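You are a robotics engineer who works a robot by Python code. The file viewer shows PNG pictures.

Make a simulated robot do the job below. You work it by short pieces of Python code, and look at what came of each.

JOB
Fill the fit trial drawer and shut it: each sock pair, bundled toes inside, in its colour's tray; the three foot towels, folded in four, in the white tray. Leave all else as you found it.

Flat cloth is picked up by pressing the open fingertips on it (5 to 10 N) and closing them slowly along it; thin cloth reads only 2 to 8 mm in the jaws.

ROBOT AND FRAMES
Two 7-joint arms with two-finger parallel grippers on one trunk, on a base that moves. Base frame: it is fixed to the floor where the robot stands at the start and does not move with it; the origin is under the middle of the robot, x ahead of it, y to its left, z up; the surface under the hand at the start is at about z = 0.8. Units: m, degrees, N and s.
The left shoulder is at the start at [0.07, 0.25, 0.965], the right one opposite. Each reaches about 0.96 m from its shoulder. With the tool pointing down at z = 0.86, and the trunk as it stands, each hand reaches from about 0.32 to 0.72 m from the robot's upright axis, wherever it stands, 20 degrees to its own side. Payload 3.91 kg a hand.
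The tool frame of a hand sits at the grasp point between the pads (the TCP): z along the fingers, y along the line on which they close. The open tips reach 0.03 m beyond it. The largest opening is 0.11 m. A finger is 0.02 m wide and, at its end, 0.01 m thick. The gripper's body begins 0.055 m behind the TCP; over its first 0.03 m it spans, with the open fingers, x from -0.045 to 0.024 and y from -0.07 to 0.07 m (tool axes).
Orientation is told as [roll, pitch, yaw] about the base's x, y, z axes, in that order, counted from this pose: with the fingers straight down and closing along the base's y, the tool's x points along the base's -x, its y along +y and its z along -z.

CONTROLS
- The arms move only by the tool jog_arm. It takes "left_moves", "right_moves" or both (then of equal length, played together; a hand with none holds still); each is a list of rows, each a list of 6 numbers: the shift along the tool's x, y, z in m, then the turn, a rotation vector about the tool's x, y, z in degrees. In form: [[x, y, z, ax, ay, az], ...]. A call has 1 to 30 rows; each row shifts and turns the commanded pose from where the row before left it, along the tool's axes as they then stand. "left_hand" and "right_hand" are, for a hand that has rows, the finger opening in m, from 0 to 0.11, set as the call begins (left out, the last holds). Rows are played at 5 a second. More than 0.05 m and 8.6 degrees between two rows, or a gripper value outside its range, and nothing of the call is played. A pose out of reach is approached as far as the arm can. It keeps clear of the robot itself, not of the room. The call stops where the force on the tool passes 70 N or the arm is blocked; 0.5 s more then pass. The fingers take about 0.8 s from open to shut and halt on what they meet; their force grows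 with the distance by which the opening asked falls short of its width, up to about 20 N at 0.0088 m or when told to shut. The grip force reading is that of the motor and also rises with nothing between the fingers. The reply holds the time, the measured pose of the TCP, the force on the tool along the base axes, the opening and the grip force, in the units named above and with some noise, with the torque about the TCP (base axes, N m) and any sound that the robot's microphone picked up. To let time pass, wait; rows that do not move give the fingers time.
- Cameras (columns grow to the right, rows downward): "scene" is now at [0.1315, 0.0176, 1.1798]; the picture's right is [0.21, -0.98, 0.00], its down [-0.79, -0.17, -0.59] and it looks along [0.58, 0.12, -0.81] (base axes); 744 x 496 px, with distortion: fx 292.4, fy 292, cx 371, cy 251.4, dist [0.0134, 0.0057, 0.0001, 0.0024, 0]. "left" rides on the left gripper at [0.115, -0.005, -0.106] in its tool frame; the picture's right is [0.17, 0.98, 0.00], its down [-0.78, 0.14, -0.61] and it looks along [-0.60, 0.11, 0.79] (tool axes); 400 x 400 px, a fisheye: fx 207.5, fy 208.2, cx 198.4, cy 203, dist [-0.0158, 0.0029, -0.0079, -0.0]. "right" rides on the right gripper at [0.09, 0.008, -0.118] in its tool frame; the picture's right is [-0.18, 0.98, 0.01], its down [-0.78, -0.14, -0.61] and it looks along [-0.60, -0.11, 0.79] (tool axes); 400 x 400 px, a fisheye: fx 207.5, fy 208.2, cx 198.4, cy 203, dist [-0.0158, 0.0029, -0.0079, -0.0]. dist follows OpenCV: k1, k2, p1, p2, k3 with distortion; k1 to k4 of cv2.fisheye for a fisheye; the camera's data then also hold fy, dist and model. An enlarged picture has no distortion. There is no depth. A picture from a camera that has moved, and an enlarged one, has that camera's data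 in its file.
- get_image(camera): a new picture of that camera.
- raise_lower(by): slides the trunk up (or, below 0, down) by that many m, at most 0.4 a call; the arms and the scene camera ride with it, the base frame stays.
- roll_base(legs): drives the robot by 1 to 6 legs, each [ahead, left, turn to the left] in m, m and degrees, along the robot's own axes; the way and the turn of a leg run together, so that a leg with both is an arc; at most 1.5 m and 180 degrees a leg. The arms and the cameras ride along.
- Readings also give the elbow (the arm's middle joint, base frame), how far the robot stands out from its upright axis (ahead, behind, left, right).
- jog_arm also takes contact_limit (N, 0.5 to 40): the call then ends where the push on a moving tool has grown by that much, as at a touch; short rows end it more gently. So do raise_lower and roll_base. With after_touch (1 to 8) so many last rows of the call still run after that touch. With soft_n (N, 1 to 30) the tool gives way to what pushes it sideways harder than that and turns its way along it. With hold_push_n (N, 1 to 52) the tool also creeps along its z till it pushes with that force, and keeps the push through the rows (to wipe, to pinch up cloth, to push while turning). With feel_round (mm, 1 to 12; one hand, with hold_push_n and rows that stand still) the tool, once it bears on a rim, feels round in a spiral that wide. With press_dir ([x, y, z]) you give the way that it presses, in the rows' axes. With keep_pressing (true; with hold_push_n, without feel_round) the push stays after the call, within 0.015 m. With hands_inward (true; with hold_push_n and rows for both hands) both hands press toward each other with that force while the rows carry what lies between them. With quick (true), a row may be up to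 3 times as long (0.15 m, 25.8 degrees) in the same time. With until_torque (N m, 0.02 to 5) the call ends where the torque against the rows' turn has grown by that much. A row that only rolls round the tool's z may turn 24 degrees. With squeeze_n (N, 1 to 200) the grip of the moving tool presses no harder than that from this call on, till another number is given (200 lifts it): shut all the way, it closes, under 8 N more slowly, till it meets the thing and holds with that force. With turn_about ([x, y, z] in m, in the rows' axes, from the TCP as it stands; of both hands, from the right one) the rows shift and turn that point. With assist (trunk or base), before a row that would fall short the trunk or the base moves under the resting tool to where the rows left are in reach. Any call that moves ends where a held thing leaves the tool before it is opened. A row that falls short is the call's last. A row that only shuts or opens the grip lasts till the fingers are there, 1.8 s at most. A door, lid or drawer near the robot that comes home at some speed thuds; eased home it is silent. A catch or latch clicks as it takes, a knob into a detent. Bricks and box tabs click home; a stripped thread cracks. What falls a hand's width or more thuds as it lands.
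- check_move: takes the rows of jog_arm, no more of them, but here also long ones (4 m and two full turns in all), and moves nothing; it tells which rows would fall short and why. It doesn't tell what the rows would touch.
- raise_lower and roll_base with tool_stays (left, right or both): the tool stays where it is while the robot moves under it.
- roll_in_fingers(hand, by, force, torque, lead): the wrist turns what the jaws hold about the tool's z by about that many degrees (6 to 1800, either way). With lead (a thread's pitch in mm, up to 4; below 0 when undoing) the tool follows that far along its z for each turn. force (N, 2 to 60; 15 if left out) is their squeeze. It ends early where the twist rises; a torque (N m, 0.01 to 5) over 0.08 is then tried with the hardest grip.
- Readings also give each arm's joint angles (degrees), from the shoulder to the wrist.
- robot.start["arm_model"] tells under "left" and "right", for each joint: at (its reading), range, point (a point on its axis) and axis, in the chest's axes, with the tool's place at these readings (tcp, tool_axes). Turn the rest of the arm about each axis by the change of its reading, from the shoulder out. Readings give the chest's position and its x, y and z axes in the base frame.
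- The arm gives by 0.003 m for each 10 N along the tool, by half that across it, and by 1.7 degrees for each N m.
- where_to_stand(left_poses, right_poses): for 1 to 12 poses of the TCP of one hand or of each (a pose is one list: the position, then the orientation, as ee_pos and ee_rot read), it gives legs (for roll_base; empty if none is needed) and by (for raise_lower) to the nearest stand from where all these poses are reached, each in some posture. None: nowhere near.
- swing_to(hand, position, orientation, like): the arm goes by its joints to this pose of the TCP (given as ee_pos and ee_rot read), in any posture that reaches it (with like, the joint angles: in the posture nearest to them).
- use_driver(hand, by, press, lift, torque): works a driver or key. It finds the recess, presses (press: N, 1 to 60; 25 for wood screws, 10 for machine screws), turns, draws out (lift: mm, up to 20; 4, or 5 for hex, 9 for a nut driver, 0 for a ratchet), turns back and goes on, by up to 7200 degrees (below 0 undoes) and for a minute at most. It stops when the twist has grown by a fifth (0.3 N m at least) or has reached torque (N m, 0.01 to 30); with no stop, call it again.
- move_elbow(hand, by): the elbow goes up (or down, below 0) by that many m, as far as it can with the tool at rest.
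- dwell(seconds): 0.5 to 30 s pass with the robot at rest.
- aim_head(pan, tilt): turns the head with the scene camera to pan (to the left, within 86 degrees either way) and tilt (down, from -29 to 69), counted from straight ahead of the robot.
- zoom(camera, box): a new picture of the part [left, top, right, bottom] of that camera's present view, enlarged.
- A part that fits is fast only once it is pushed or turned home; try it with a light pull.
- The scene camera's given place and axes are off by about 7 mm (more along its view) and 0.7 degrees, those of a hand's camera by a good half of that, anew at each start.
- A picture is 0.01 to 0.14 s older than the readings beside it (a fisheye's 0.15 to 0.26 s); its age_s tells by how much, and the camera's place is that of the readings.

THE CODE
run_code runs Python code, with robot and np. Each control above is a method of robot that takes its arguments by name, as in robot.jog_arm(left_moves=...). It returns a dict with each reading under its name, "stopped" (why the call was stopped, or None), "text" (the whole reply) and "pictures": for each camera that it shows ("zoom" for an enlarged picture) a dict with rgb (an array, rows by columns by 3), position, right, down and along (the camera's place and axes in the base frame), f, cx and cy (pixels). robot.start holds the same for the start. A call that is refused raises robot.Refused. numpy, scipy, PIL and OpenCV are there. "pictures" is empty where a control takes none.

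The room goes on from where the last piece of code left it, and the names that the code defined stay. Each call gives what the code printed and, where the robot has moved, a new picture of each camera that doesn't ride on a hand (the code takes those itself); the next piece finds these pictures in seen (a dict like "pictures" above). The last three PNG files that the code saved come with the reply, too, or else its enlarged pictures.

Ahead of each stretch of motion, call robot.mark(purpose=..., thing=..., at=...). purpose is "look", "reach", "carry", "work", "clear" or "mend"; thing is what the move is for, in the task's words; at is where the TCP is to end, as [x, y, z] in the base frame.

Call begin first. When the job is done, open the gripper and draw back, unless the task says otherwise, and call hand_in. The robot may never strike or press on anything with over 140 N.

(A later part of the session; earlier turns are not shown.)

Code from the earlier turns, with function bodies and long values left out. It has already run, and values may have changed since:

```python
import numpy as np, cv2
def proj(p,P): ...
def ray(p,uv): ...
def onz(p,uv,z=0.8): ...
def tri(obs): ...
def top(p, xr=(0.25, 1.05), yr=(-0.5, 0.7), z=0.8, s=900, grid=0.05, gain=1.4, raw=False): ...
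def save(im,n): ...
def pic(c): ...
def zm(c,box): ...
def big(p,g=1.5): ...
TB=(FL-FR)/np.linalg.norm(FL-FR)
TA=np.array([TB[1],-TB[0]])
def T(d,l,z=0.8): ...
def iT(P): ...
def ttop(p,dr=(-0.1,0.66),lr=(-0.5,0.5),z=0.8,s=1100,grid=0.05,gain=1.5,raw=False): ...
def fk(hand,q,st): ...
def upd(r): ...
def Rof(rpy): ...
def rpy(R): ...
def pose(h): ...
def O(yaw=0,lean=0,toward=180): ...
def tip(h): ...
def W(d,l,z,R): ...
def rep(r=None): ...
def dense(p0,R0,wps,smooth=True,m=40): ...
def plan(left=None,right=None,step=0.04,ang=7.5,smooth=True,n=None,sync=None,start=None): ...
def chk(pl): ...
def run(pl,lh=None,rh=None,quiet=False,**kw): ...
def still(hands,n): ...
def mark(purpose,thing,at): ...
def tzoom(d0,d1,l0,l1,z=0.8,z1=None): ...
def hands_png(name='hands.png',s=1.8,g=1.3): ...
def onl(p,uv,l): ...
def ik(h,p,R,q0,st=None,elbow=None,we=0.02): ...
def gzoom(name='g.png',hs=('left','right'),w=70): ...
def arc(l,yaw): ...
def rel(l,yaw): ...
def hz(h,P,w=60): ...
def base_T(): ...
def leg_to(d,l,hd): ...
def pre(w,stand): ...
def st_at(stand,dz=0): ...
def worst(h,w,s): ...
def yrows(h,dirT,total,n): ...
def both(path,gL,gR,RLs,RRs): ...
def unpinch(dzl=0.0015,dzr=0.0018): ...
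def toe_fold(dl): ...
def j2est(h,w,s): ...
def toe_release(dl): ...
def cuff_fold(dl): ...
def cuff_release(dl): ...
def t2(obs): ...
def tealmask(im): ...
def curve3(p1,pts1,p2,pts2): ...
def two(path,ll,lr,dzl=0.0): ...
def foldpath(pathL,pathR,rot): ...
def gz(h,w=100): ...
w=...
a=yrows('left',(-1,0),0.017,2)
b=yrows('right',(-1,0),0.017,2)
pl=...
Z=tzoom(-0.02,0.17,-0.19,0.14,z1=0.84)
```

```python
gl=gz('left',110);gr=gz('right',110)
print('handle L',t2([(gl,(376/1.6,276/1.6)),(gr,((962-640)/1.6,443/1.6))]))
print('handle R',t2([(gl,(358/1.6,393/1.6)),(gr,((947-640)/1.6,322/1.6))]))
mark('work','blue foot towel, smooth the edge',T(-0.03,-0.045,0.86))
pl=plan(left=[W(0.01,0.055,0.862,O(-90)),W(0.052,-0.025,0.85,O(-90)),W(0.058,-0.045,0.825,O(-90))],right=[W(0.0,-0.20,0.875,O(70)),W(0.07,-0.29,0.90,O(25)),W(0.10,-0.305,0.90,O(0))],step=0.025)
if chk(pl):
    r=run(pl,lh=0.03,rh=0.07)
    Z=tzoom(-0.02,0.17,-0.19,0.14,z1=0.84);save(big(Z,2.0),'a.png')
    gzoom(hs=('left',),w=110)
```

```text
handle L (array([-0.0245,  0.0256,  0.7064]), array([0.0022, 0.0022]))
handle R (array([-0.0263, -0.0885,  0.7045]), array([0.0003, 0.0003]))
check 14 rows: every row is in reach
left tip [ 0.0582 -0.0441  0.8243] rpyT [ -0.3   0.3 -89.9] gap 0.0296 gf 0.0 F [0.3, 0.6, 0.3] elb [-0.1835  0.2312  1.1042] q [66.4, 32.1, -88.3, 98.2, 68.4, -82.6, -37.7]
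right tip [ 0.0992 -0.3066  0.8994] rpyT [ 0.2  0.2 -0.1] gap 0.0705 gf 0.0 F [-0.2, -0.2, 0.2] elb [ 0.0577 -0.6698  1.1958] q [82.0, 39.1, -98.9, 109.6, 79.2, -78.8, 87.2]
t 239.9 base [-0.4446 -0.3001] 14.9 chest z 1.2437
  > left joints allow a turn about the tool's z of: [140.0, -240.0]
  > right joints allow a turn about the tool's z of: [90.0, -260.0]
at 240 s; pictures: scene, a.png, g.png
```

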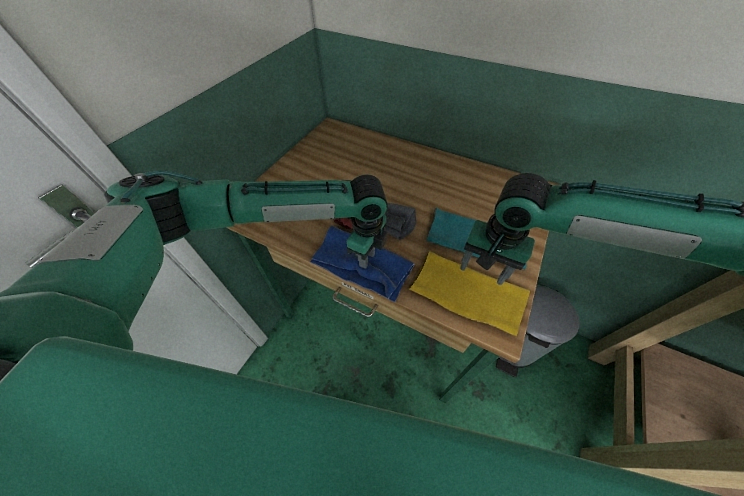

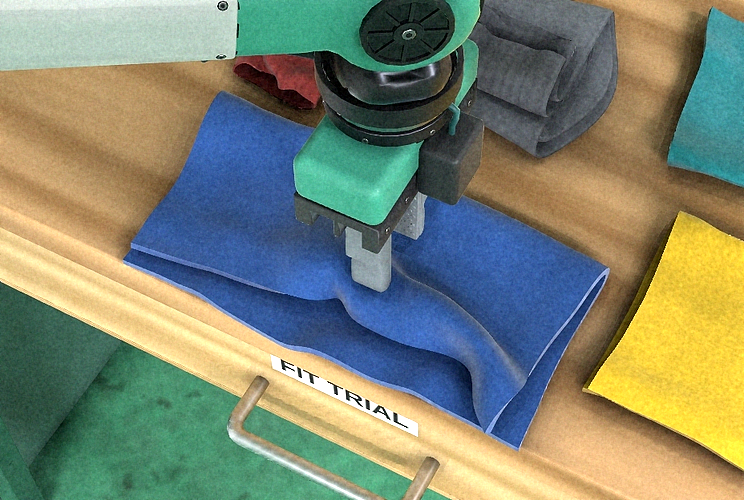

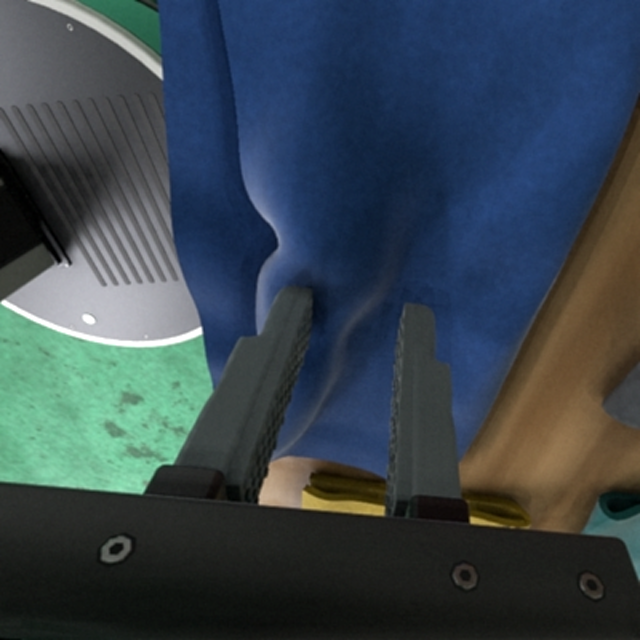

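```python
RH=O(-90,45,180)
hb=np.array([-0.0255,-0.032,0.7055])
def hgrip(back,dd=0): return W(hb[0]+dd+(0.016-back)*0.7071,hb[1],hb[2]-(0.016-back)*0.7071,RH)
pl=plan(left=[W(0.052,-0.044,0.85,O(-90,3,180)),W(-0.02,-0.038,0.85,O(-90,22,180)),W(-0.06,-0.033,0.79,O(-90,40,180)),hgrip(0.05),hgrip(0.03)],step=0.03)
if chk(pl):
    mark('reach','drawer handle',hgrip(0)[0])
    r=run(pl,lh=0.03)
    gzoom(hs=('left',),w=70)
    Z=tzoom(-0.1,0.05,-0.13,0.07,z=0.68,z1=0.8);save(big(Z,1.6),'a.png')
```

```text
check 11 rows: every row is in reach
left tip [-0.0354 -0.0318  0.7149] rpyT [ 45.1  -0.1 -90.2] gap 0.0296 gf 0.0 F [0.2, 0.3, 0.5] elb [-0.3361  0.275   1.0219] q [40.4, 46.8, -99.1, 115.1, -13.4, -58.9, 0.4]
right tip [ 0.0991 -0.3063  0.8994] rpyT [ 0.1  0.2 -0.1] gap 0.0705 gf 0.0 F [-0.1, -0.1, -0.3] elb [ 0.057  -0.6689  1.1961] q [82.0, 39.0, -98.9, 109.5, 79.3, -78.8, 87.1]
t 242.6 base [-0.4446 -0.3001] 14.9 chest z 1.2434
  > left joints allow a turn about the tool's z of: [210.0, -280.0]
at 243 s; pictures: scene, g.png, a.png
```

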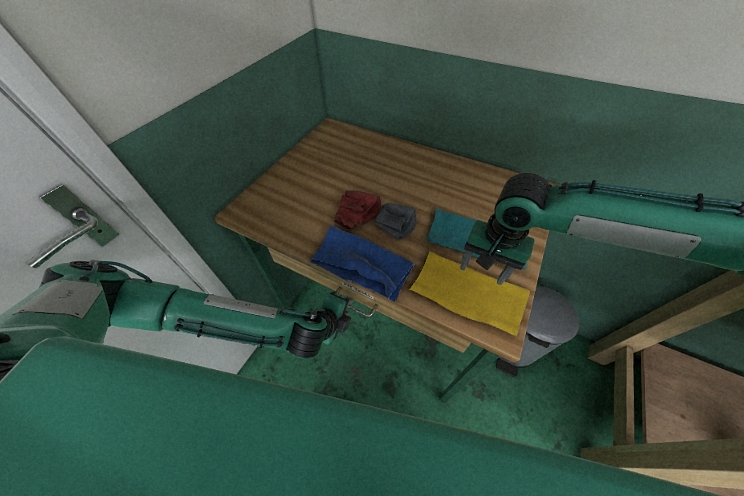

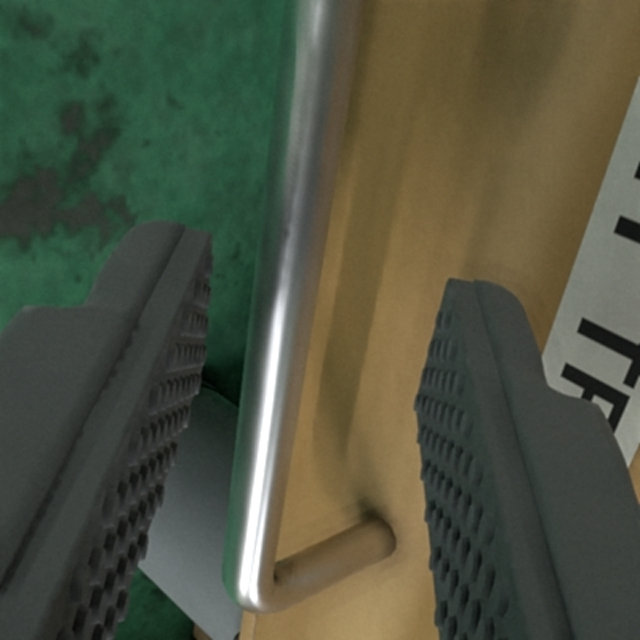

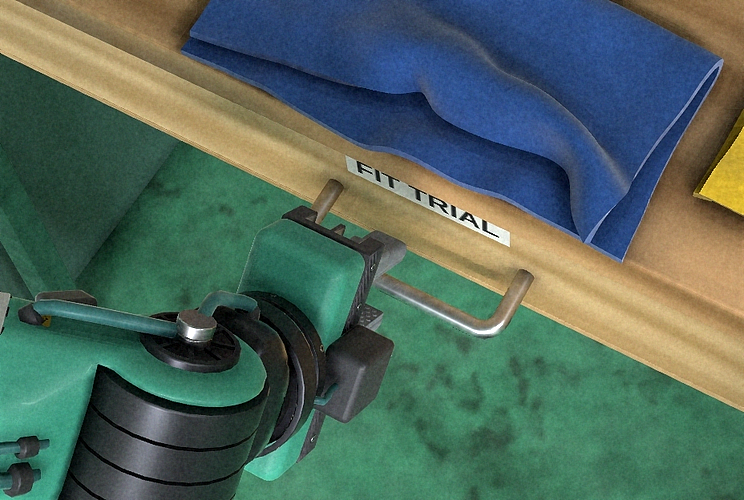

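```python
hb=np.array([-0.0255-0.003,-0.032,0.7055-0.003])
r=run(plan(left=[hgrip(-0.001)],step=0.012),quiet=True)
r=run(still(['left'],2),lh=0.0,squeeze_n=200)
gzoom(hs=('left',),w=70)
def pull(dist,step=0.02,h='left'):
    p,R=pose(h);return plan(**{h:[(p-dist*np.r_[TA,0],R)]},step=step)
mark('work','drawer, open',pose('left')[0]-0.3*np.r_[TA,0])
r=run(pull(0.025,0.008),contact_limit=22)
```

```text
left tip [-0.0181 -0.0311  0.6896] rpyT [ 45.    0.  -89.6] gap 0.0099 gf 20.2 F [-1.4, 2.4, 0.3] elb [-0.3274  0.2635  1.0101] q [39.7, 44.0, -98.3, 109.5, -13.5, -56.5, 1.2]
right tip [ 0.0993 -0.3061  0.8996] rpyT [ 0.1  0.2 -0.1] gap 0.0705 gf 0.1 F [0.2, -0.2, -0.2] elb [ 0.057  -0.6689  1.1961] q [82.0, 39.0, -98.9, 109.5, 79.3, -78.8, 87.1]
t 244.7 base [-0.4446 -0.3   ] 14.9 chest z 1.2434
  > left joints allow a turn about the tool's z of: [210.0, -280.0]
left tip [-0.0399 -0.0309  0.6897] rpyT [ 45.3   0.  -89.6] gap 0.0099 gf 20.0 F [3.5, 0.4, -0.2] elb [-0.3418  0.2677  1.0091] q [37.6, 45.6, -98.5, 111.7, -16.5, -57.6, 2.2]
right tip [ 0.0994 -0.3061  0.8995] rpyT [ 0.1  0.2 -0.1] gap 0.0705 gf 0.1 F [-0.2, -0.3, 0.1] elb [ 0.0576 -0.6696  1.1961] q [82.0, 39.1, -98.9, 109.5, 79.3, -78.8, 87.1]
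t 246.2 base [-0.4446 -0.3001] 14.9 chest z 1.2434
  > left joints allow a turn about the tool's z of: [210.0, -280.0]
at 246 s; pictures: scene, g.png
```

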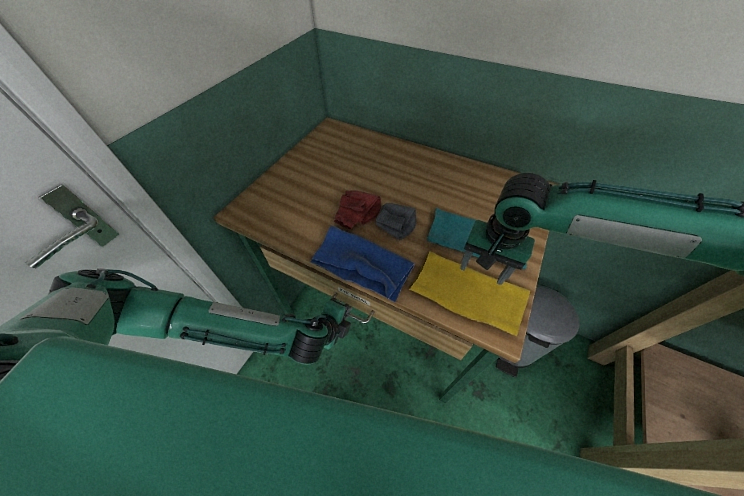

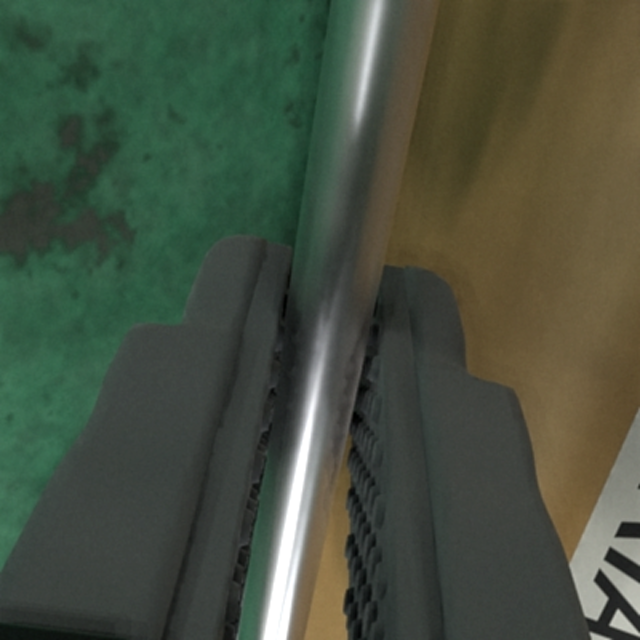

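```python
chk(pull(0.32))
pl=pull(0.178,0.018)
if chk(pl):
    r=run(pl)
    L,R=hands_png()
```

```text
check 18 rows: every row is in reach
check 11 rows: every row is in reach
left tip [-0.2184 -0.0278  0.6898] rpyT [ 45.2  -0.  -89.4] gap 0.0099 gf 19.8 F [3.0, 4.4, -0.5] elb [-0.4382  0.2911  1.019 ] q [23.1, 55.5, -106.3, 123.0, -39.6, -66.4, 12.1]
right tip [ 0.0991 -0.3056  0.8996] rpyT [ 0.1  0.2 -0.1] gap 0.0705 gf 0.2 F [0.0, 0.2, 0.0] elb [ 0.0572 -0.6688  1.1958] q [82.0, 39.0, -98.9, 109.4, 79.3, -78.8, 87.0]
t 248.8 base [-0.4446 -0.3   ] 14.9 chest z 1.2434
  > left joints allow a turn about the tool's z of: [200.0, -300.0]
at 249 s; pictures: scene, hands.png
```

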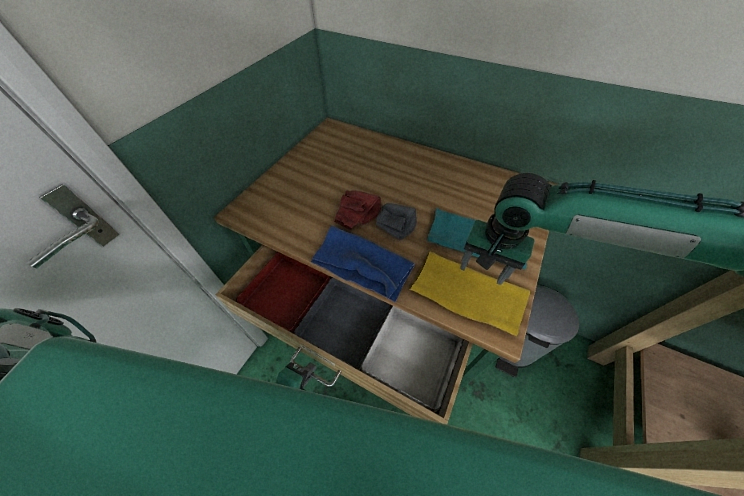

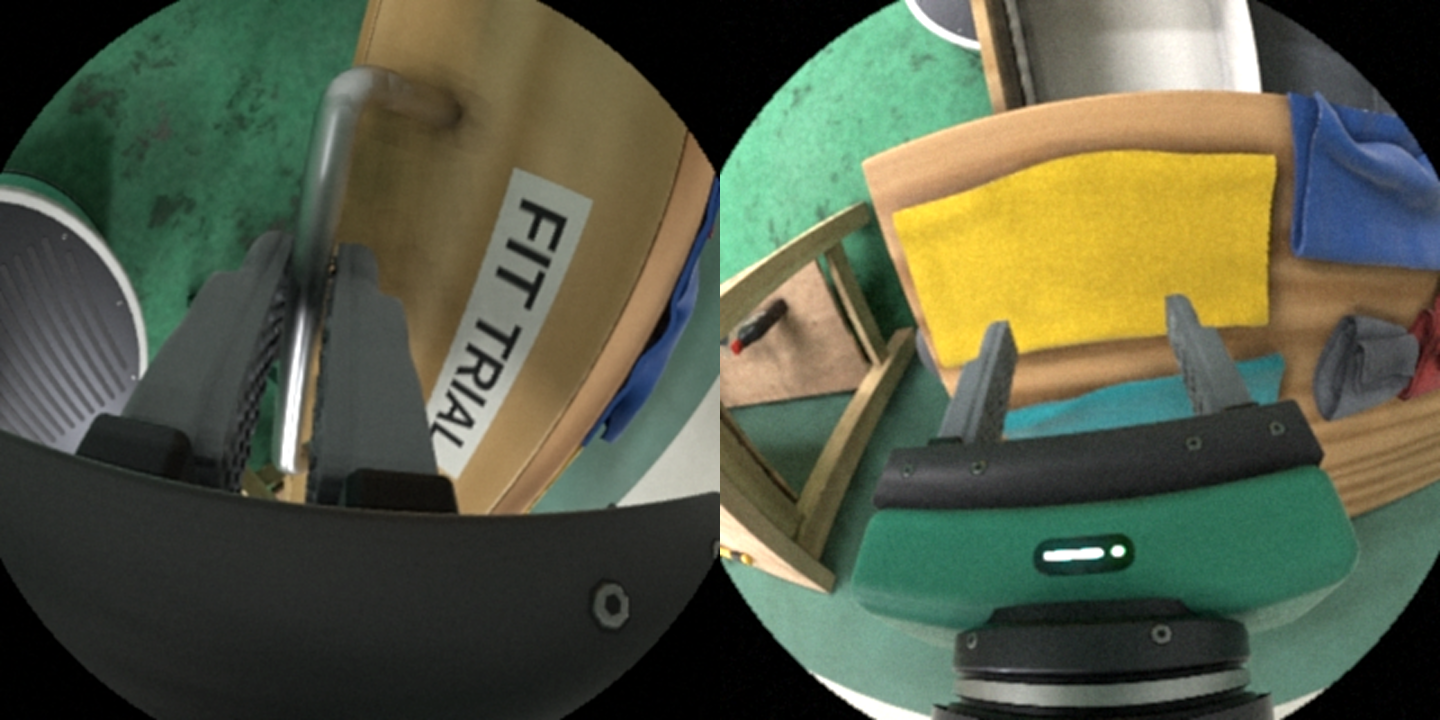

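```python
ZD=zm('scene',[205,235,490,430]);save(big(ZD,2.0),'a.png')
ZW=zm('scene',[345,295,485,425]);save(big(ZW,1.6),'b.png')
ZRw=zm('right',[120,0,320,80]);save(cv2.resize(big(ZRw,1.0),None,fx=1.8,fy=1.8,interpolation=cv2.INTER_CUBIC),'c.png')
```

```text
at 249 s; pictures: a.png, b.png, c.png
```

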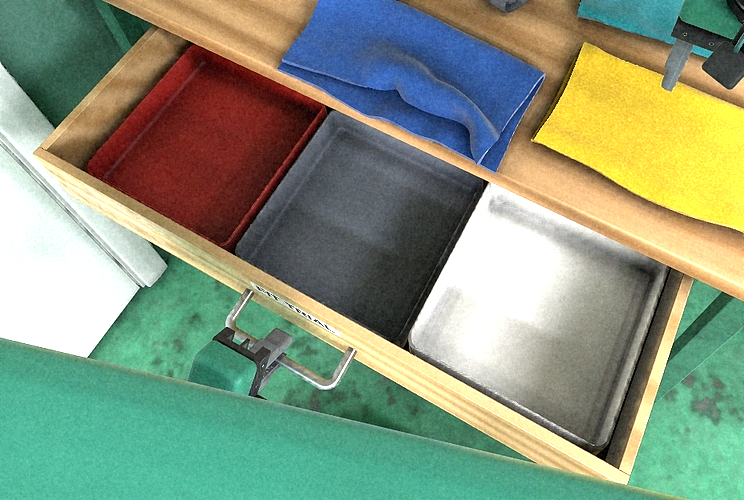

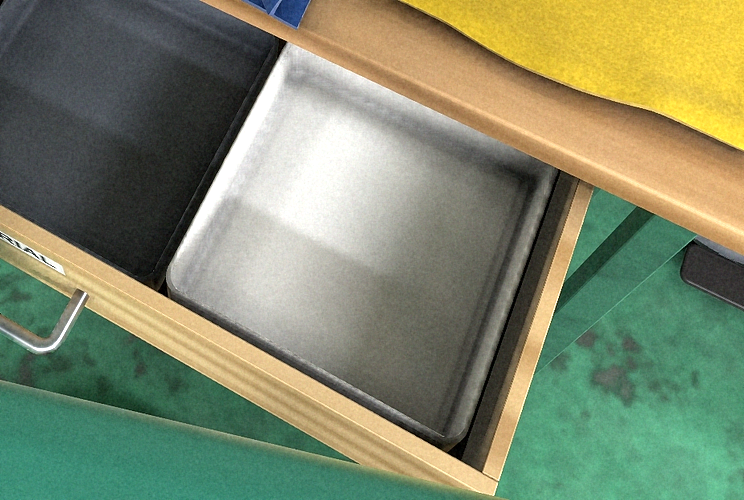

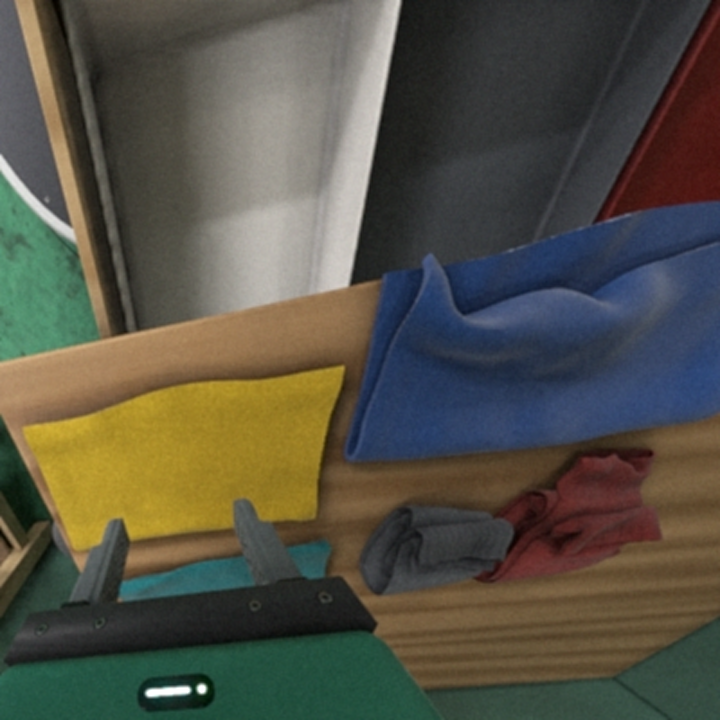

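```python
def line2(p1,a1,b1,p2,a2,b2):
    n2=np.cross(ray(p2,a2)[0],ray(p2,b2)[0]);o2=np.asarray(p2['position']);o1=np.asarray(p1['position']);out=[]
    for uv in(a1,b1):
        D=ray(p1,uv)[0];out.append(o1+D*((o2-o1)@n2/(D@n2)))
    return iT(out)
k=1/1.8
print('white left rim outer',line2(ZW,(167,272),(287,43),ZRw,(401*k,0),(351*k,283*k)))
print('drawer right wall top outer',line2(ZW,(499,482),(593,188),ZRw,(14*k,0),(100*k,335*k)))
print('white floor right edge',line2(ZW,(443,418),(528,178),ZRw,(100*k,77*k),(137*k,325*k)))
print('white floor left edge',line2(ZW,(190,278),(293,85),ZRw,(335*k,30*k),(296*k,290*k)))
print('grey/red rim',line2(ZD,(236,248),(329,108),ZRw,(712*k,0),(594*k,222*k)))
for zz in(0.67,0.68): print(zz,'floor corners',iT(onz(ZW,[(293,85),(528,178),(443,418),(190,280)],zz)))
for zz in(0.71,0.72): print(zz,'rim',iT(onz(ZW,[(167,290),(457,447),(558,170)],zz)),iT(onz(ZD,[(88,167),(230,251),(238,251),(404,345)],zz)))
print('front top',iT(onz(ZD,[(33,152),(628,484)],0.765)))
```

```text
white left rim outer [[-0.1663 -0.1441  0.7511]
 [ 0.0026 -0.1459  0.7537]]
drawer right wall top outer [[-0.1606 -0.3732  0.6506]
 [ 0.0341 -0.3698  0.6799]]
white floor right edge [[ 0.1283 -0.4512 -0.5633]
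 [-0.0269 -0.3167  0.7871]]
white floor left edge [[-0.1459 -0.1483  0.6752]
 [ 0.0321 -0.1461  0.6235]]
grey/red rim [[-0.1644  0.0565  0.7205]
 [ 0.0227  0.0633  0.7128]]
0.67 floor corners [[ 0.0124 -0.1518  0.67  ]
 [ 0.0247 -0.3285  0.67  ]
 [-0.1469 -0.3278  0.67  ]
 [-0.1459 -0.1482  0.67  ]]
0.68 floor corners [[ 0.0081 -0.1531  0.68  ]
 [ 0.0203 -0.3275  0.68  ]
 [-0.1491 -0.3268  0.68  ]
 [-0.1481 -0.1495  0.68  ]]
0.71 rim [[-0.1669 -0.1432  0.71  ]
 [-0.1666 -0.3364  0.71  ]
 [ 0.0215 -0.3408  0.71  ]] [[-0.1613  0.2599  0.71  ]
 [-0.1675  0.0644  0.71  ]
 [-0.1638  0.0571  0.71  ]
 [-0.167  -0.138   0.71  ]]
0.72 rim [[-0.169  -0.1446  0.72  ]
 [-0.1686 -0.3352  0.72  ]
 [ 0.0169 -0.3395  0.72  ]] [[-0.1634  0.2531  0.72  ]
 [-0.1696  0.0602  0.72  ]
 [-0.1659  0.053   0.72  ]
 [-0.1691 -0.1395  0.72  ]]
front top [[-0.186   0.2848  0.765 ]
 [-0.19   -0.356   0.765 ]]
at 249 s; pictures: none, as the robot has not moved
```

```python
p_,R_=pose('left')
pl=plan(left=[(p_-0.06*np.r_[TA,0]+0.0015*np.r_[TB,0],R_)],step=0.01)
r=run(pl,contact_limit=12)
ZD=zm('scene',[195,240,480,440]);save(big(ZD,2.0),'a.png')
R=pic('right');save(ttop(R,dr=(-0.02,0.22),lr=(-0.47,-0.13),z=0.815,s=2600,grid=0.02,gain=1.1),'b.png')
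```

```text
left tip [-0.278  -0.027   0.6899] rpyT [ 45.1  -0.1 -89.4] gap 0.0099 gf 20.1 F [4.4, 2.8, -1.8] elb [-0.4698  0.2928  1.0241] q [16.8, 58.1, -108.4, 123.9, -48.3, -68.7, 15.5]
right tip [ 0.0991 -0.3057  0.8995] rpyT [ 0.1  0.2 -0.1] gap 0.0705 gf 0.2 F [0.1, 0.0, 0.1] elb [ 0.0572 -0.6688  1.1958] q [81.9, 39.0, -98.9, 109.3, 79.3, -78.8, 87.0]
t 251.7 base [-0.4446 -0.3001] 14.9 chest z 1.2434
  > left joints allow a turn about the tool's z of: [200.0, -170.0]
at 252 s; pictures: scene, a.png, b.png
```

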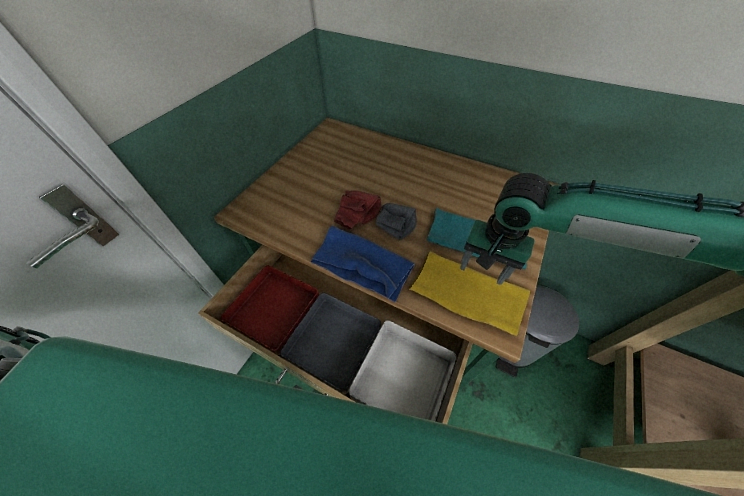

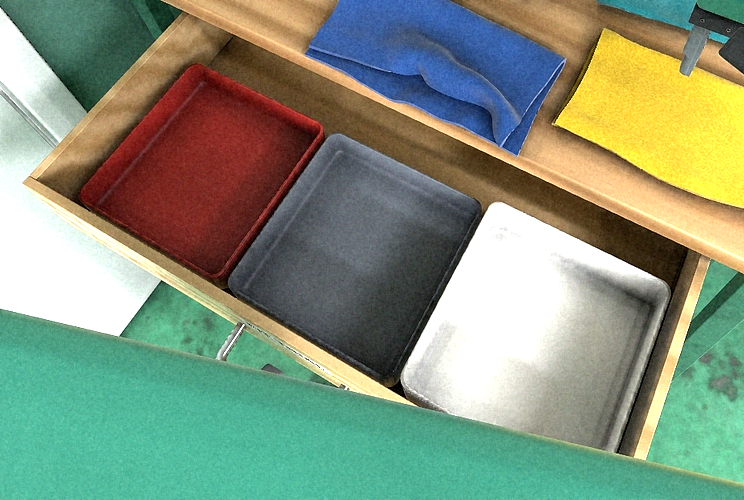

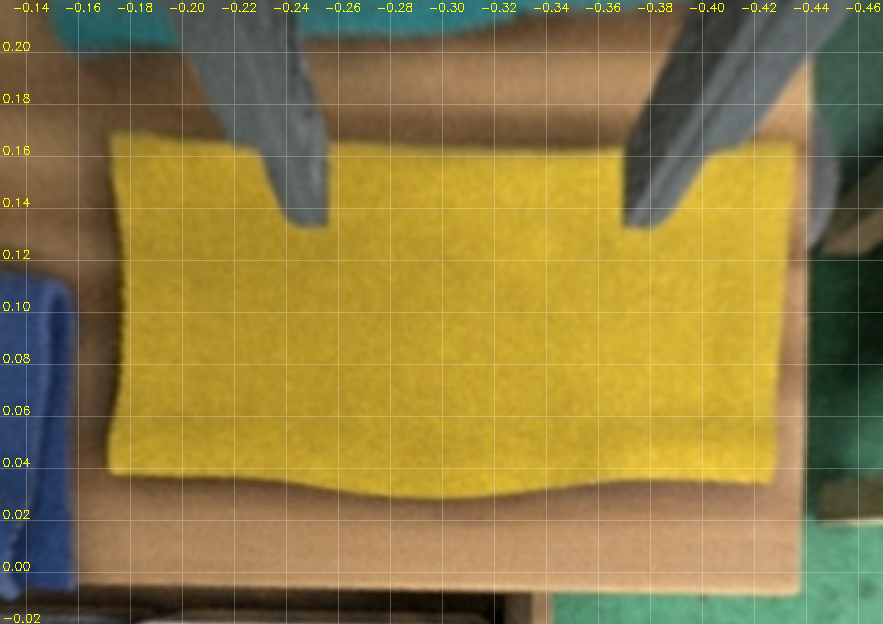

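```python
HB=pose('left')
print('tray rims',iT(onz(ZD,[(195,63),(324,127),(222,283),(79,199)],0.718)),iT(onz(ZD,[(334,133),(484,205),(392,388),(227,283)],0.718)),iT(onz(ZD,[(494,200),(673,287),(399,381)],0.718)))
g=iT(tip('left'))
mark('reach','yellow foot towel, middle',T(0.098,-0.303,0.84))
pl=plan(left=[W(g[0]-0.026,g[1],g[2]+0.026,RH),W(-0.305,-0.045,0.78,O(-90,35,180)),W(-0.21,-0.075,0.82,O(-90,18,180)),W(-0.03,-0.07,0.88,O(-90,4,180)),W(0.236,-0.045,0.905,O(-90))],
        right=[W(0.098,-0.303,0.84,O(0)),W(0.098,-0.303,0.815,O(0))],step=0.03)
if chk(pl):
    r=run(still(['left'],1),lh=0.03,quiet=True)
    r=run(pl,rh=0.064)
    r=run(still(['right'],6),hold_push_n=8,quiet=True)
    r=run(still(['right'],5),rh=0.0,hold_push_n=8,squeeze_n=7.8)
    gzoom(w=100)
    Z=tzoom(0.0,0.2,-0.46,-0.15,z1=0.85);save(big(Z,1.4),'a.png')
```

```text
tray rims [[-0.0325  0.2546  0.718 ]
 [-0.0345  0.0682  0.718 ]
 [-0.2283  0.0619  0.718 ]
 [-0.2269  0.2529  0.718 ]] [[-0.0358  0.0539  0.718 ]
 [-0.0354 -0.1343  0.718 ]
 [-0.2335 -0.1366  0.718 ]
 [-0.226   0.0575  0.718 ]] [[-0.0254 -0.1414  0.718 ]
 [-0.0267 -0.3388  0.718 ]
 [-0.2254 -0.1394  0.718 ]]
check 25 rows: left hand would fall short: row 5, 6, 7, 8, 9, 10, 11, 12, 13, 14, 15, 16, 17, 18, 19, 20, 21, 22, 23, 24, 25 (row 5: joint 4 at its end (1 is at the shoulder); short by 0.019 m and 4.0 degrees; another posture of the arm reaches the last pose; with assist the robot looks for a place from which the rows are in reach)
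at 252 s; pictures: scene
```

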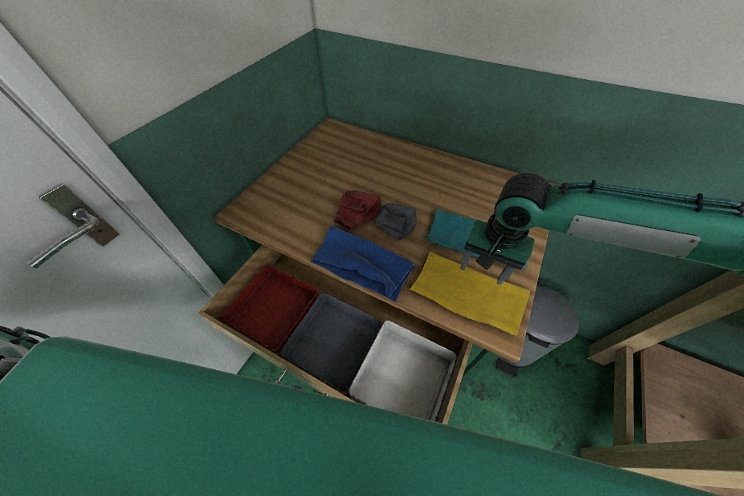

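```python
pl=plan(left=[W(g[0]-0.026,g[1],g[2]+0.026,RH),W(-0.312,-0.035,0.733,O(-90,18,180)),W(-0.30,-0.05,0.778,O(-90,8,0)),W(-0.22,-0.075,0.81,O(-90,8,0)),W(-0.03,-0.07,0.88,O(-90,2,0)),W(0.236,-0.045,0.905,O(-90))],
        right=[W(0.098,-0.303,0.84,O(0)),W(0.098,-0.303,0.815,O(0))],step=0.04,ang=8)
if chk(pl):
    r=run(still(['left'],1),lh=0.03,quiet=True)
    r=run(pl,rh=0.064)
    r=run(still(['right'],6),hold_push_n=8,quiet=True)
    r=run(still(['right'],5),rh=0.0,hold_push_n=8,squeeze_n=7.8)
    gzoom(w=100)
    Z=tzoom(0.0,0.2,-0.46,-0.15,z1=0.85);save(big(Z,1.4),'a.png')
```

```text
check 23 rows: every row is in reach
left tip [ 0.2345 -0.0527  0.9069] rpyT [ -0.3   0.2 -90.3] gap 0.0299 gf 0.2 F [-0.2, 0.6, -0.3] elb [-0.0939  0.124   1.134 ] q [73.1, 12.7, -76.3, 61.5, 70.6, -90.6, -58.5]
right tip [ 0.0988 -0.3036  0.816 ] rpyT [ 0.1  0.2 -0.1] gap 0.0644 gf 0.1 F [-0.1, 0.1, 0.0] elb [ 0.0558 -0.6542  1.156 ] q [75.4, 36.4, -102.8, 104.0, 72.6, -72.3, 86.8]
t 258.7 base [-0.4446 -0.3001] 14.9 chest z 1.2441
  > left joints allow a turn about the tool's z of: [110.0, -240.0]
  > right joints allow a turn about the tool's z of: [90.0, -260.0]
left tip [ 0.2338 -0.0529  0.9072] rpyT [ -0.2   0.2 -90.3] gap 0.0299 gf 0.0 F [-0.3, 0.7, -0.2] elb [-0.0939  0.124   1.134 ] q [73.0, 12.7, -76.3, 61.4, 70.6, -90.6, -58.6]
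right tip [ 0.0989 -0.3025  0.8089] rpyT [ 0.4 -0.1  0.1] gap 0.0171 gf 6.7 F [-0.2, 0.2, 8.0] elb [ 0.0549 -0.6536  1.151 ] q [74.5, 36.2, -102.7, 103.4, 71.7, -71.7, 86.5]
t 264.1 base [-0.4446 -0.3001] 14.9 chest z 1.2439
  > right joints allow a turn about the tool's z of: [90.0, -260.0]
at 264 s; pictures: scene, g.png, a.png
```

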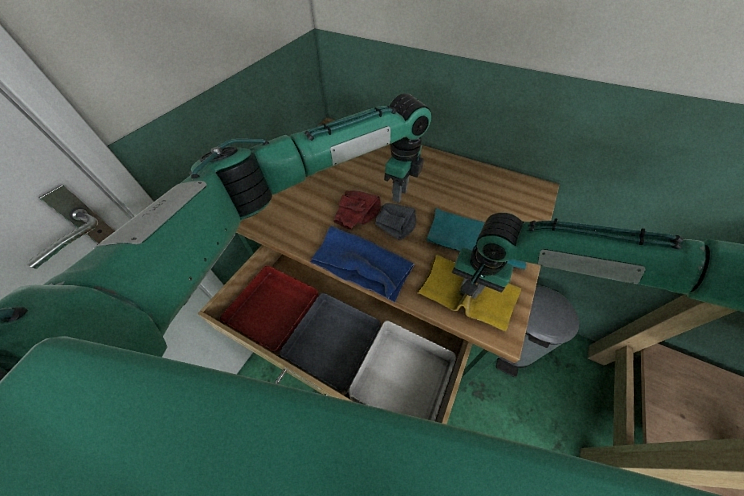

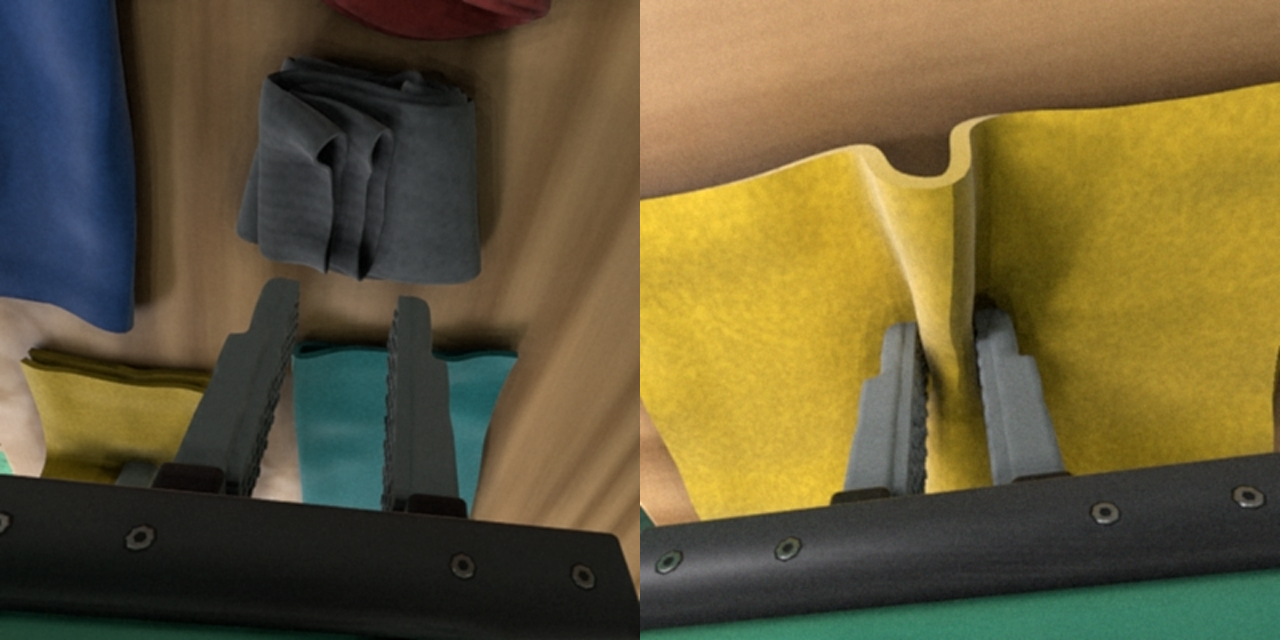

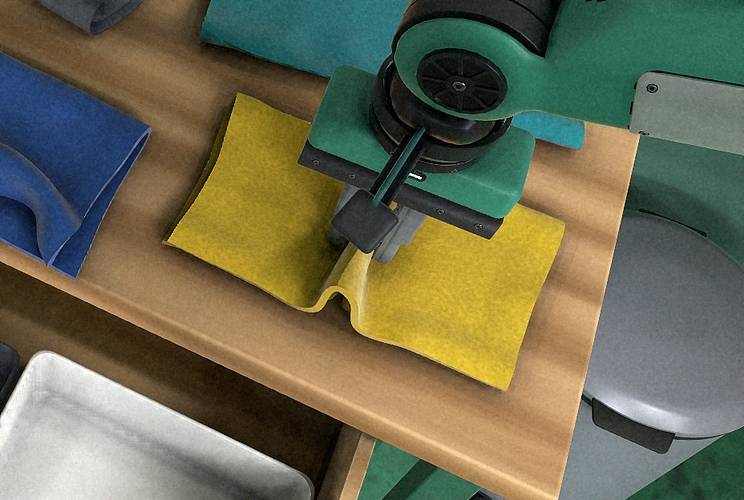

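```python
mark('carry','yellow foot towel',T(-0.125,-0.21,0.73))
pl=plan(right=[W(0.096,-0.3025,0.87,O(0)),W(0.07,-0.297,0.94,O(0,5,90)),W(-0.04,-0.28,0.945,O(0,18,90)),W(-0.118,-0.262,0.895,O(0,30,90))],step=0.022)
if chk(pl):
    r=run(pl,rh=0.0,squeeze_n=18)
    R=pic('right');gzoom(hs=('right',),w=130)
    Z=tzoom(-0.24,0.0,-0.38,-0.1,z=0.68,z1=0.93);save(big(Z,1.4),'a.png')
```

```text
check 17 rows: every row is in reach
left tip [ 0.2344 -0.0523  0.9069] rpyT [ -0.2   0.2 -90.3] gap 0.0299 gf 0.1 F [-0.3, 0.6, 0.0] elb [-0.0939  0.124   1.134 ] q [73.1, 12.6, -76.3, 61.4, 70.6, -90.6, -58.6]
right tip [-0.1193 -0.2614  0.8914] rpyT [-30.1   0.1   0.1] gap 0.0093 gf 15.2 F [-0.1, -0.3, -0.3] elb [ 0.0769 -0.4466  1.188 ] q [82.9, 6.5, -110.1, 115.4, 91.9, -98.8, 126.2]
t 268.0 base [-0.4446 -0.3001] 14.9 chest z 1.2442
  > right joints allow a turn about the tool's z of: [40.0, -290.0]
at 269 s; pictures: scene, g.png, a.png
```

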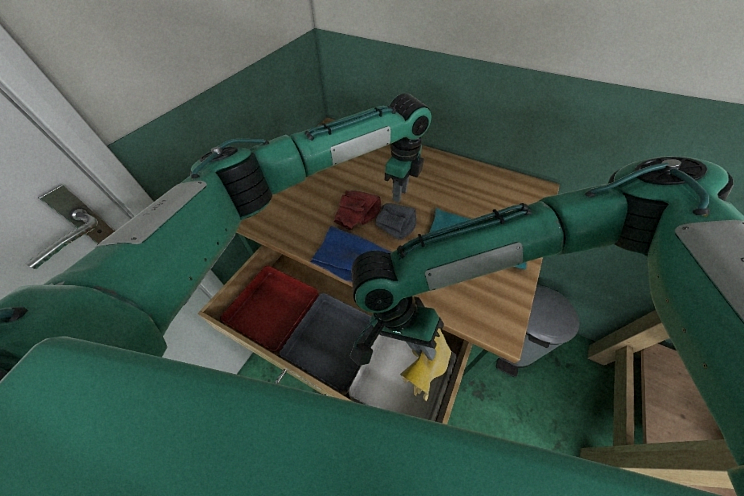

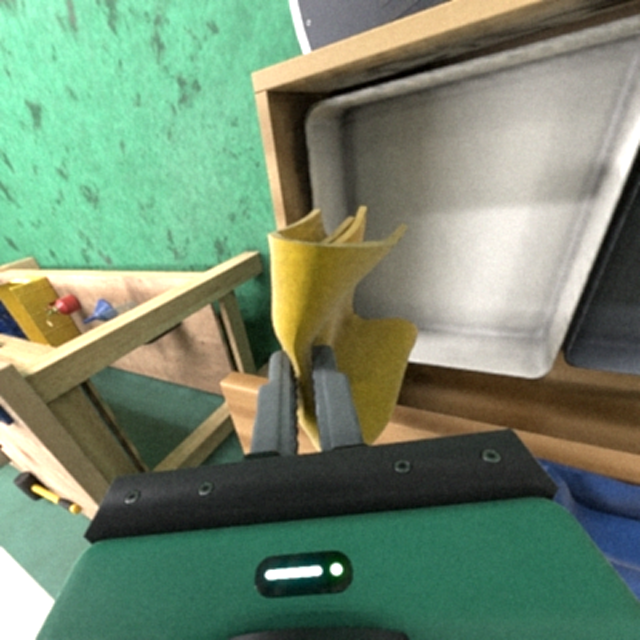

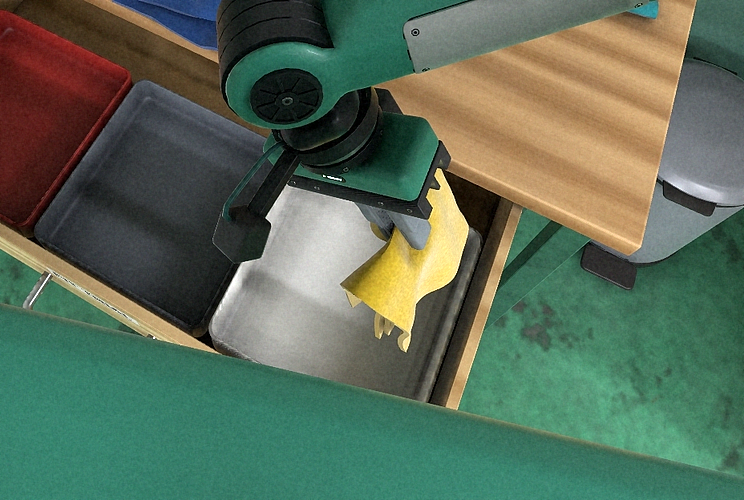

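```python
ZR=hz('right',T(-0.14,-0.275,0.84),62);save(cv2.resize(big(ZR,1.3),None,fx=2.2,fy=2.2,interpolation=cv2.INTER_CUBIC),'g.png')
Z=zm('scene',[385,320,475,410]);save(big(Z,1.5),'a.png')
```

```text
at 269 s; pictures: g.png, a.png
```

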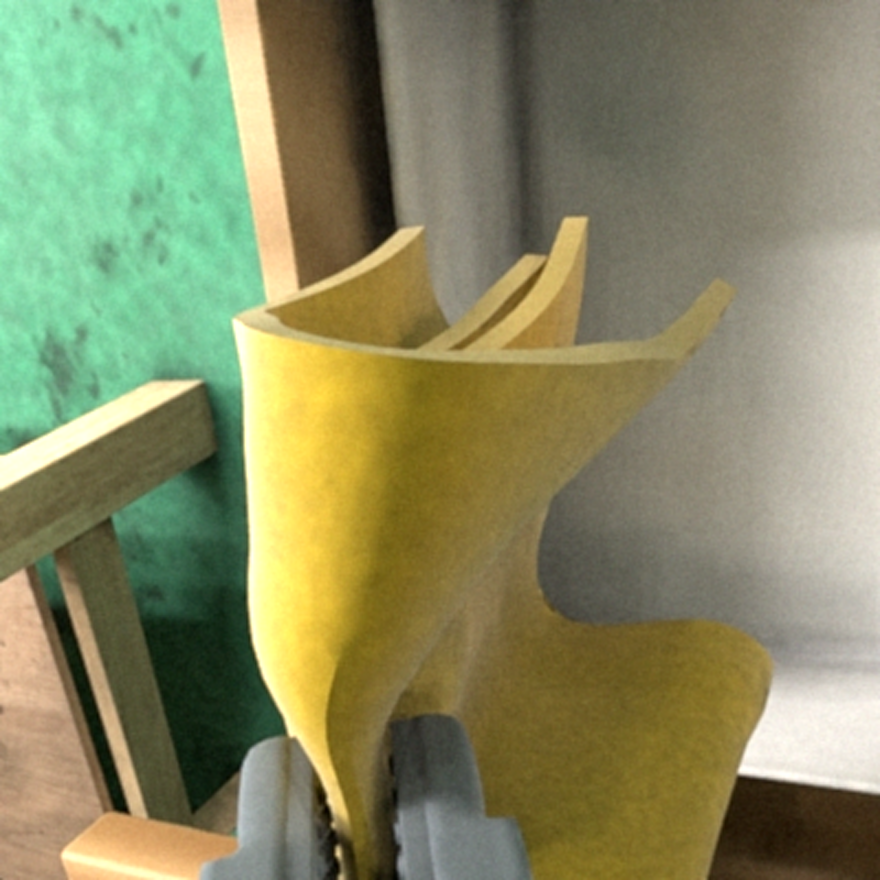

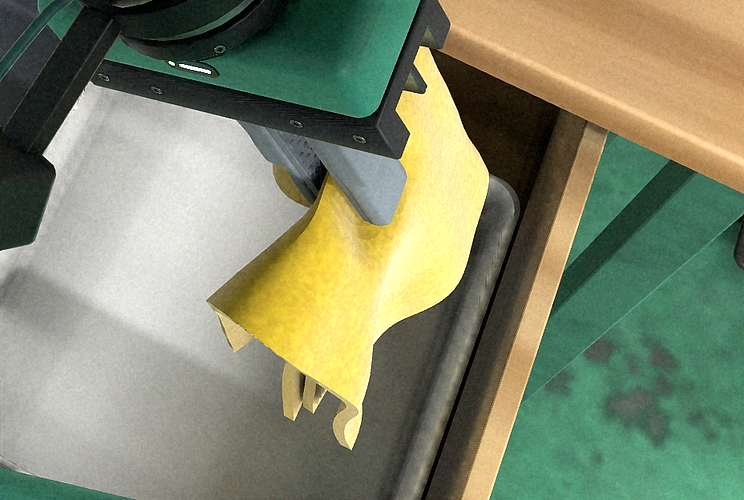

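```python
gr=gz('right',130)
k=1/1.6
print('far-left rim',t2([(gr,(548*k,374*k)),(ZD,(492,203))]))
print('far-left floor',t2([(gr,(535*k,338*k)),(ZD,(497,236))]))
print('near-right rim',t2([(gr,(312*k,105*k)),(ZW,(455,447))]),'(drawer has moved 0.06 since)')
print('drawer corner',iT(onz(gr,(252*k,73*k),0.765)),iT(onz(gr,(252*k,73*k),0.755)))
print('far rim line',line2(ZD,(510,205),(660,277),gr,(420*k,362*k),(530*k,377*k)))
print('far floor line',line2(ZD,(520,245),(640,300),gr,(430*k,327*k),(520*k,340*k)))
print('left rim line',line2(ZD,(403,372),(486,210),gr,(553*k,365*k),(640*k,165*k)))
print('grey far rim',line2(ZD,(345,137),(475,198),gr,(575*k,366*k),(638*k,372*k)))
ZR=hz('right',T(-0.06,-0.17,0.70),45);save(cv2.resize(big(ZR,1.0),None,fx=2,fy=2,interpolation=cv2.INTER_CUBIC),'g.png')
```

```text
far-left rim (array([-0.0388, -0.1412,  0.7417]), array([0.0032, 0.0032]))
far-left floor (array([-0.0618, -0.157 ,  0.7272]), array([0.0052, 0.0052]))
near-right rim (array([-0.2063, -0.31  ,  0.7924]), array([0.0265, 0.0265])) (drawer has moved 0.06 since)
drawer corner [-0.2524 -0.3466  0.765 ] [-0.2542 -0.3533  0.755 ]
far rim line [[-0.0298 -0.161   0.7353]
 [-0.0275 -0.3231  0.729 ]]
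far floor line [[-0.0622 -0.1873  0.7316]
 [-0.0265 -0.3203  0.6432]]
left rim line [[-0.2927 -0.2175  1.2468]
 [-0.186  -0.1957  1.1009]]
grey far rim [[-0.0289  0.0457  0.704 ]
 [-0.0299 -0.1212  0.711 ]]
at 269 s; pictures: g.png
```

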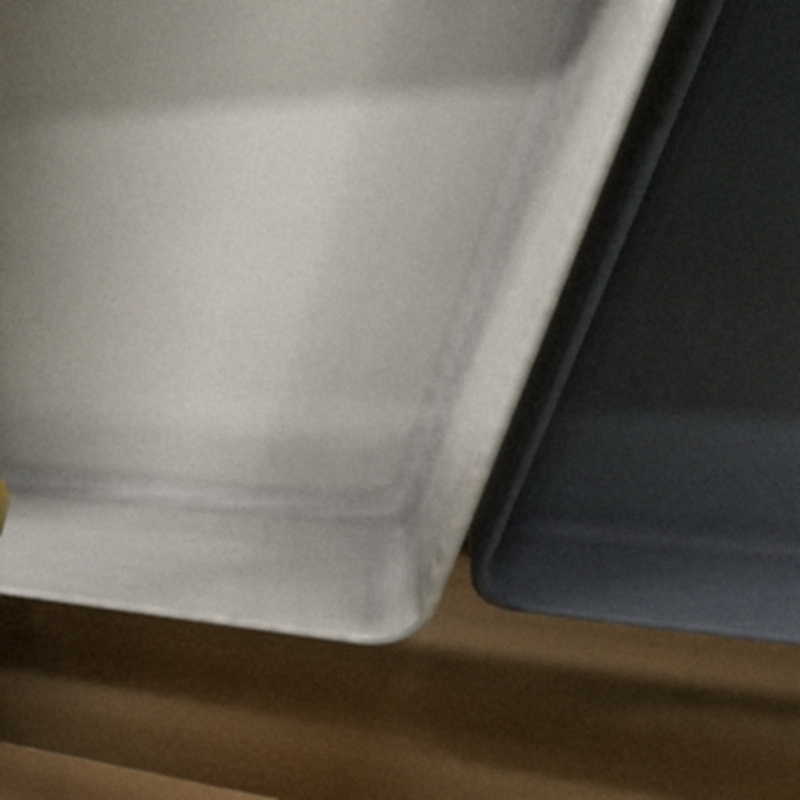

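```python
def ond(p,uv,d):
    D=ray(p,uv)[0];o=np.asarray(p['position']);n=np.r_[TA,0]
    return iT(o+D*((T(d,0)-o)@n/(D@n)))
print(iT(ZR['position']))
print('rim',iT(onz(ZR,[(150,318),(20,299),(236,255),(335,5)],0.735)))
for d in(-0.036,-0.04,-0.044): print(d,'floor',ond(ZR,(150,252),d),ond(ZD,(580,262),d),'grey',ond(ZR,(330,268),d))
for l in(-0.33,-0.325): print(l,'floor right',iT(onl(gr,(347*k,150*k),l)))
print('rim right',iT(onz(gr,[(305*k,125*k),(312*k,200*k),(400*k,85*k),(600*k,37*k)],0.735)))
```

```text
[-0.209  -0.1791  1.0132]
rim [[-0.0285 -0.1619  0.735 ]
 [-0.03   -0.2278  0.735 ]
 [-0.0685 -0.1361  0.735 ]
 [-0.165  -0.1345  0.735 ]]
-0.036 floor [-0.036  -0.1674  0.6749] [-0.036  -0.2474  0.6924] grey [-0.036  -0.0874  0.6775]
-0.04 floor [-0.04   -0.1677  0.6827] [-0.04   -0.2474  0.7031] grey [-0.04   -0.0895  0.6852]
-0.044 floor [-0.044  -0.168   0.6905] [-0.044  -0.2474  0.7138] grey [-0.044  -0.0916  0.693 ]
-0.33 floor right [-0.1998 -0.33    0.6557]
-0.325 floor right [-0.2001 -0.325   0.6675]
rim right [[-0.2215 -0.3284  0.735 ]
 [-0.1736 -0.3298  0.735 ]
 [-0.2286 -0.2592  0.735 ]
 [-0.2254 -0.164   0.735 ]]
at 269 s; pictures: none, as the robot has not moved
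```

```python
pl=plan(right=[W(-0.122,-0.274,0.825,O(0,32,90)),W(-0.122,-0.262,0.785,O(0,32,90)),W(-0.122,-0.225,0.748,O(0,28,90)),W(-0.122,-0.197,0.706,O(0,20,90))],step=0.016)
if chk(pl):
    r=run(pl)
    gzoom(hs=('right',),w=125)
    Z=zm('scene',[340,310,475,425]);save(big(Z,1.6),'a.png')
```

```text
check 15 rows: every row is in reach
left tip [ 0.2344 -0.052   0.9067] rpyT [ -0.2   0.2 -90.3] gap 0.0299 gf 0.1 F [-0.1, 0.5, -0.3] elb [-0.0939  0.124   1.134 ] q [73.1, 12.6, -76.3, 61.4, 70.6, -90.6, -58.6]
right tip [-0.1211 -0.1986  0.705 ] rpyT [-20.6  -0.1  -0.1] gap 0.0093 gf 15.5 F [0.3, 0.0, 0.1] elb [ 0.0355 -0.4107  1.0811] q [67.5, -0.2, -120.2, 94.5, 73.0, -82.2, 119.3]
t 273.2 base [-0.4446 -0.3001] 14.9 chest z 1.2438
  > right joints allow a turn about the tool's z of: [80.0, -290.0]
at 273 s; pictures: scene, g.png, a.png
```

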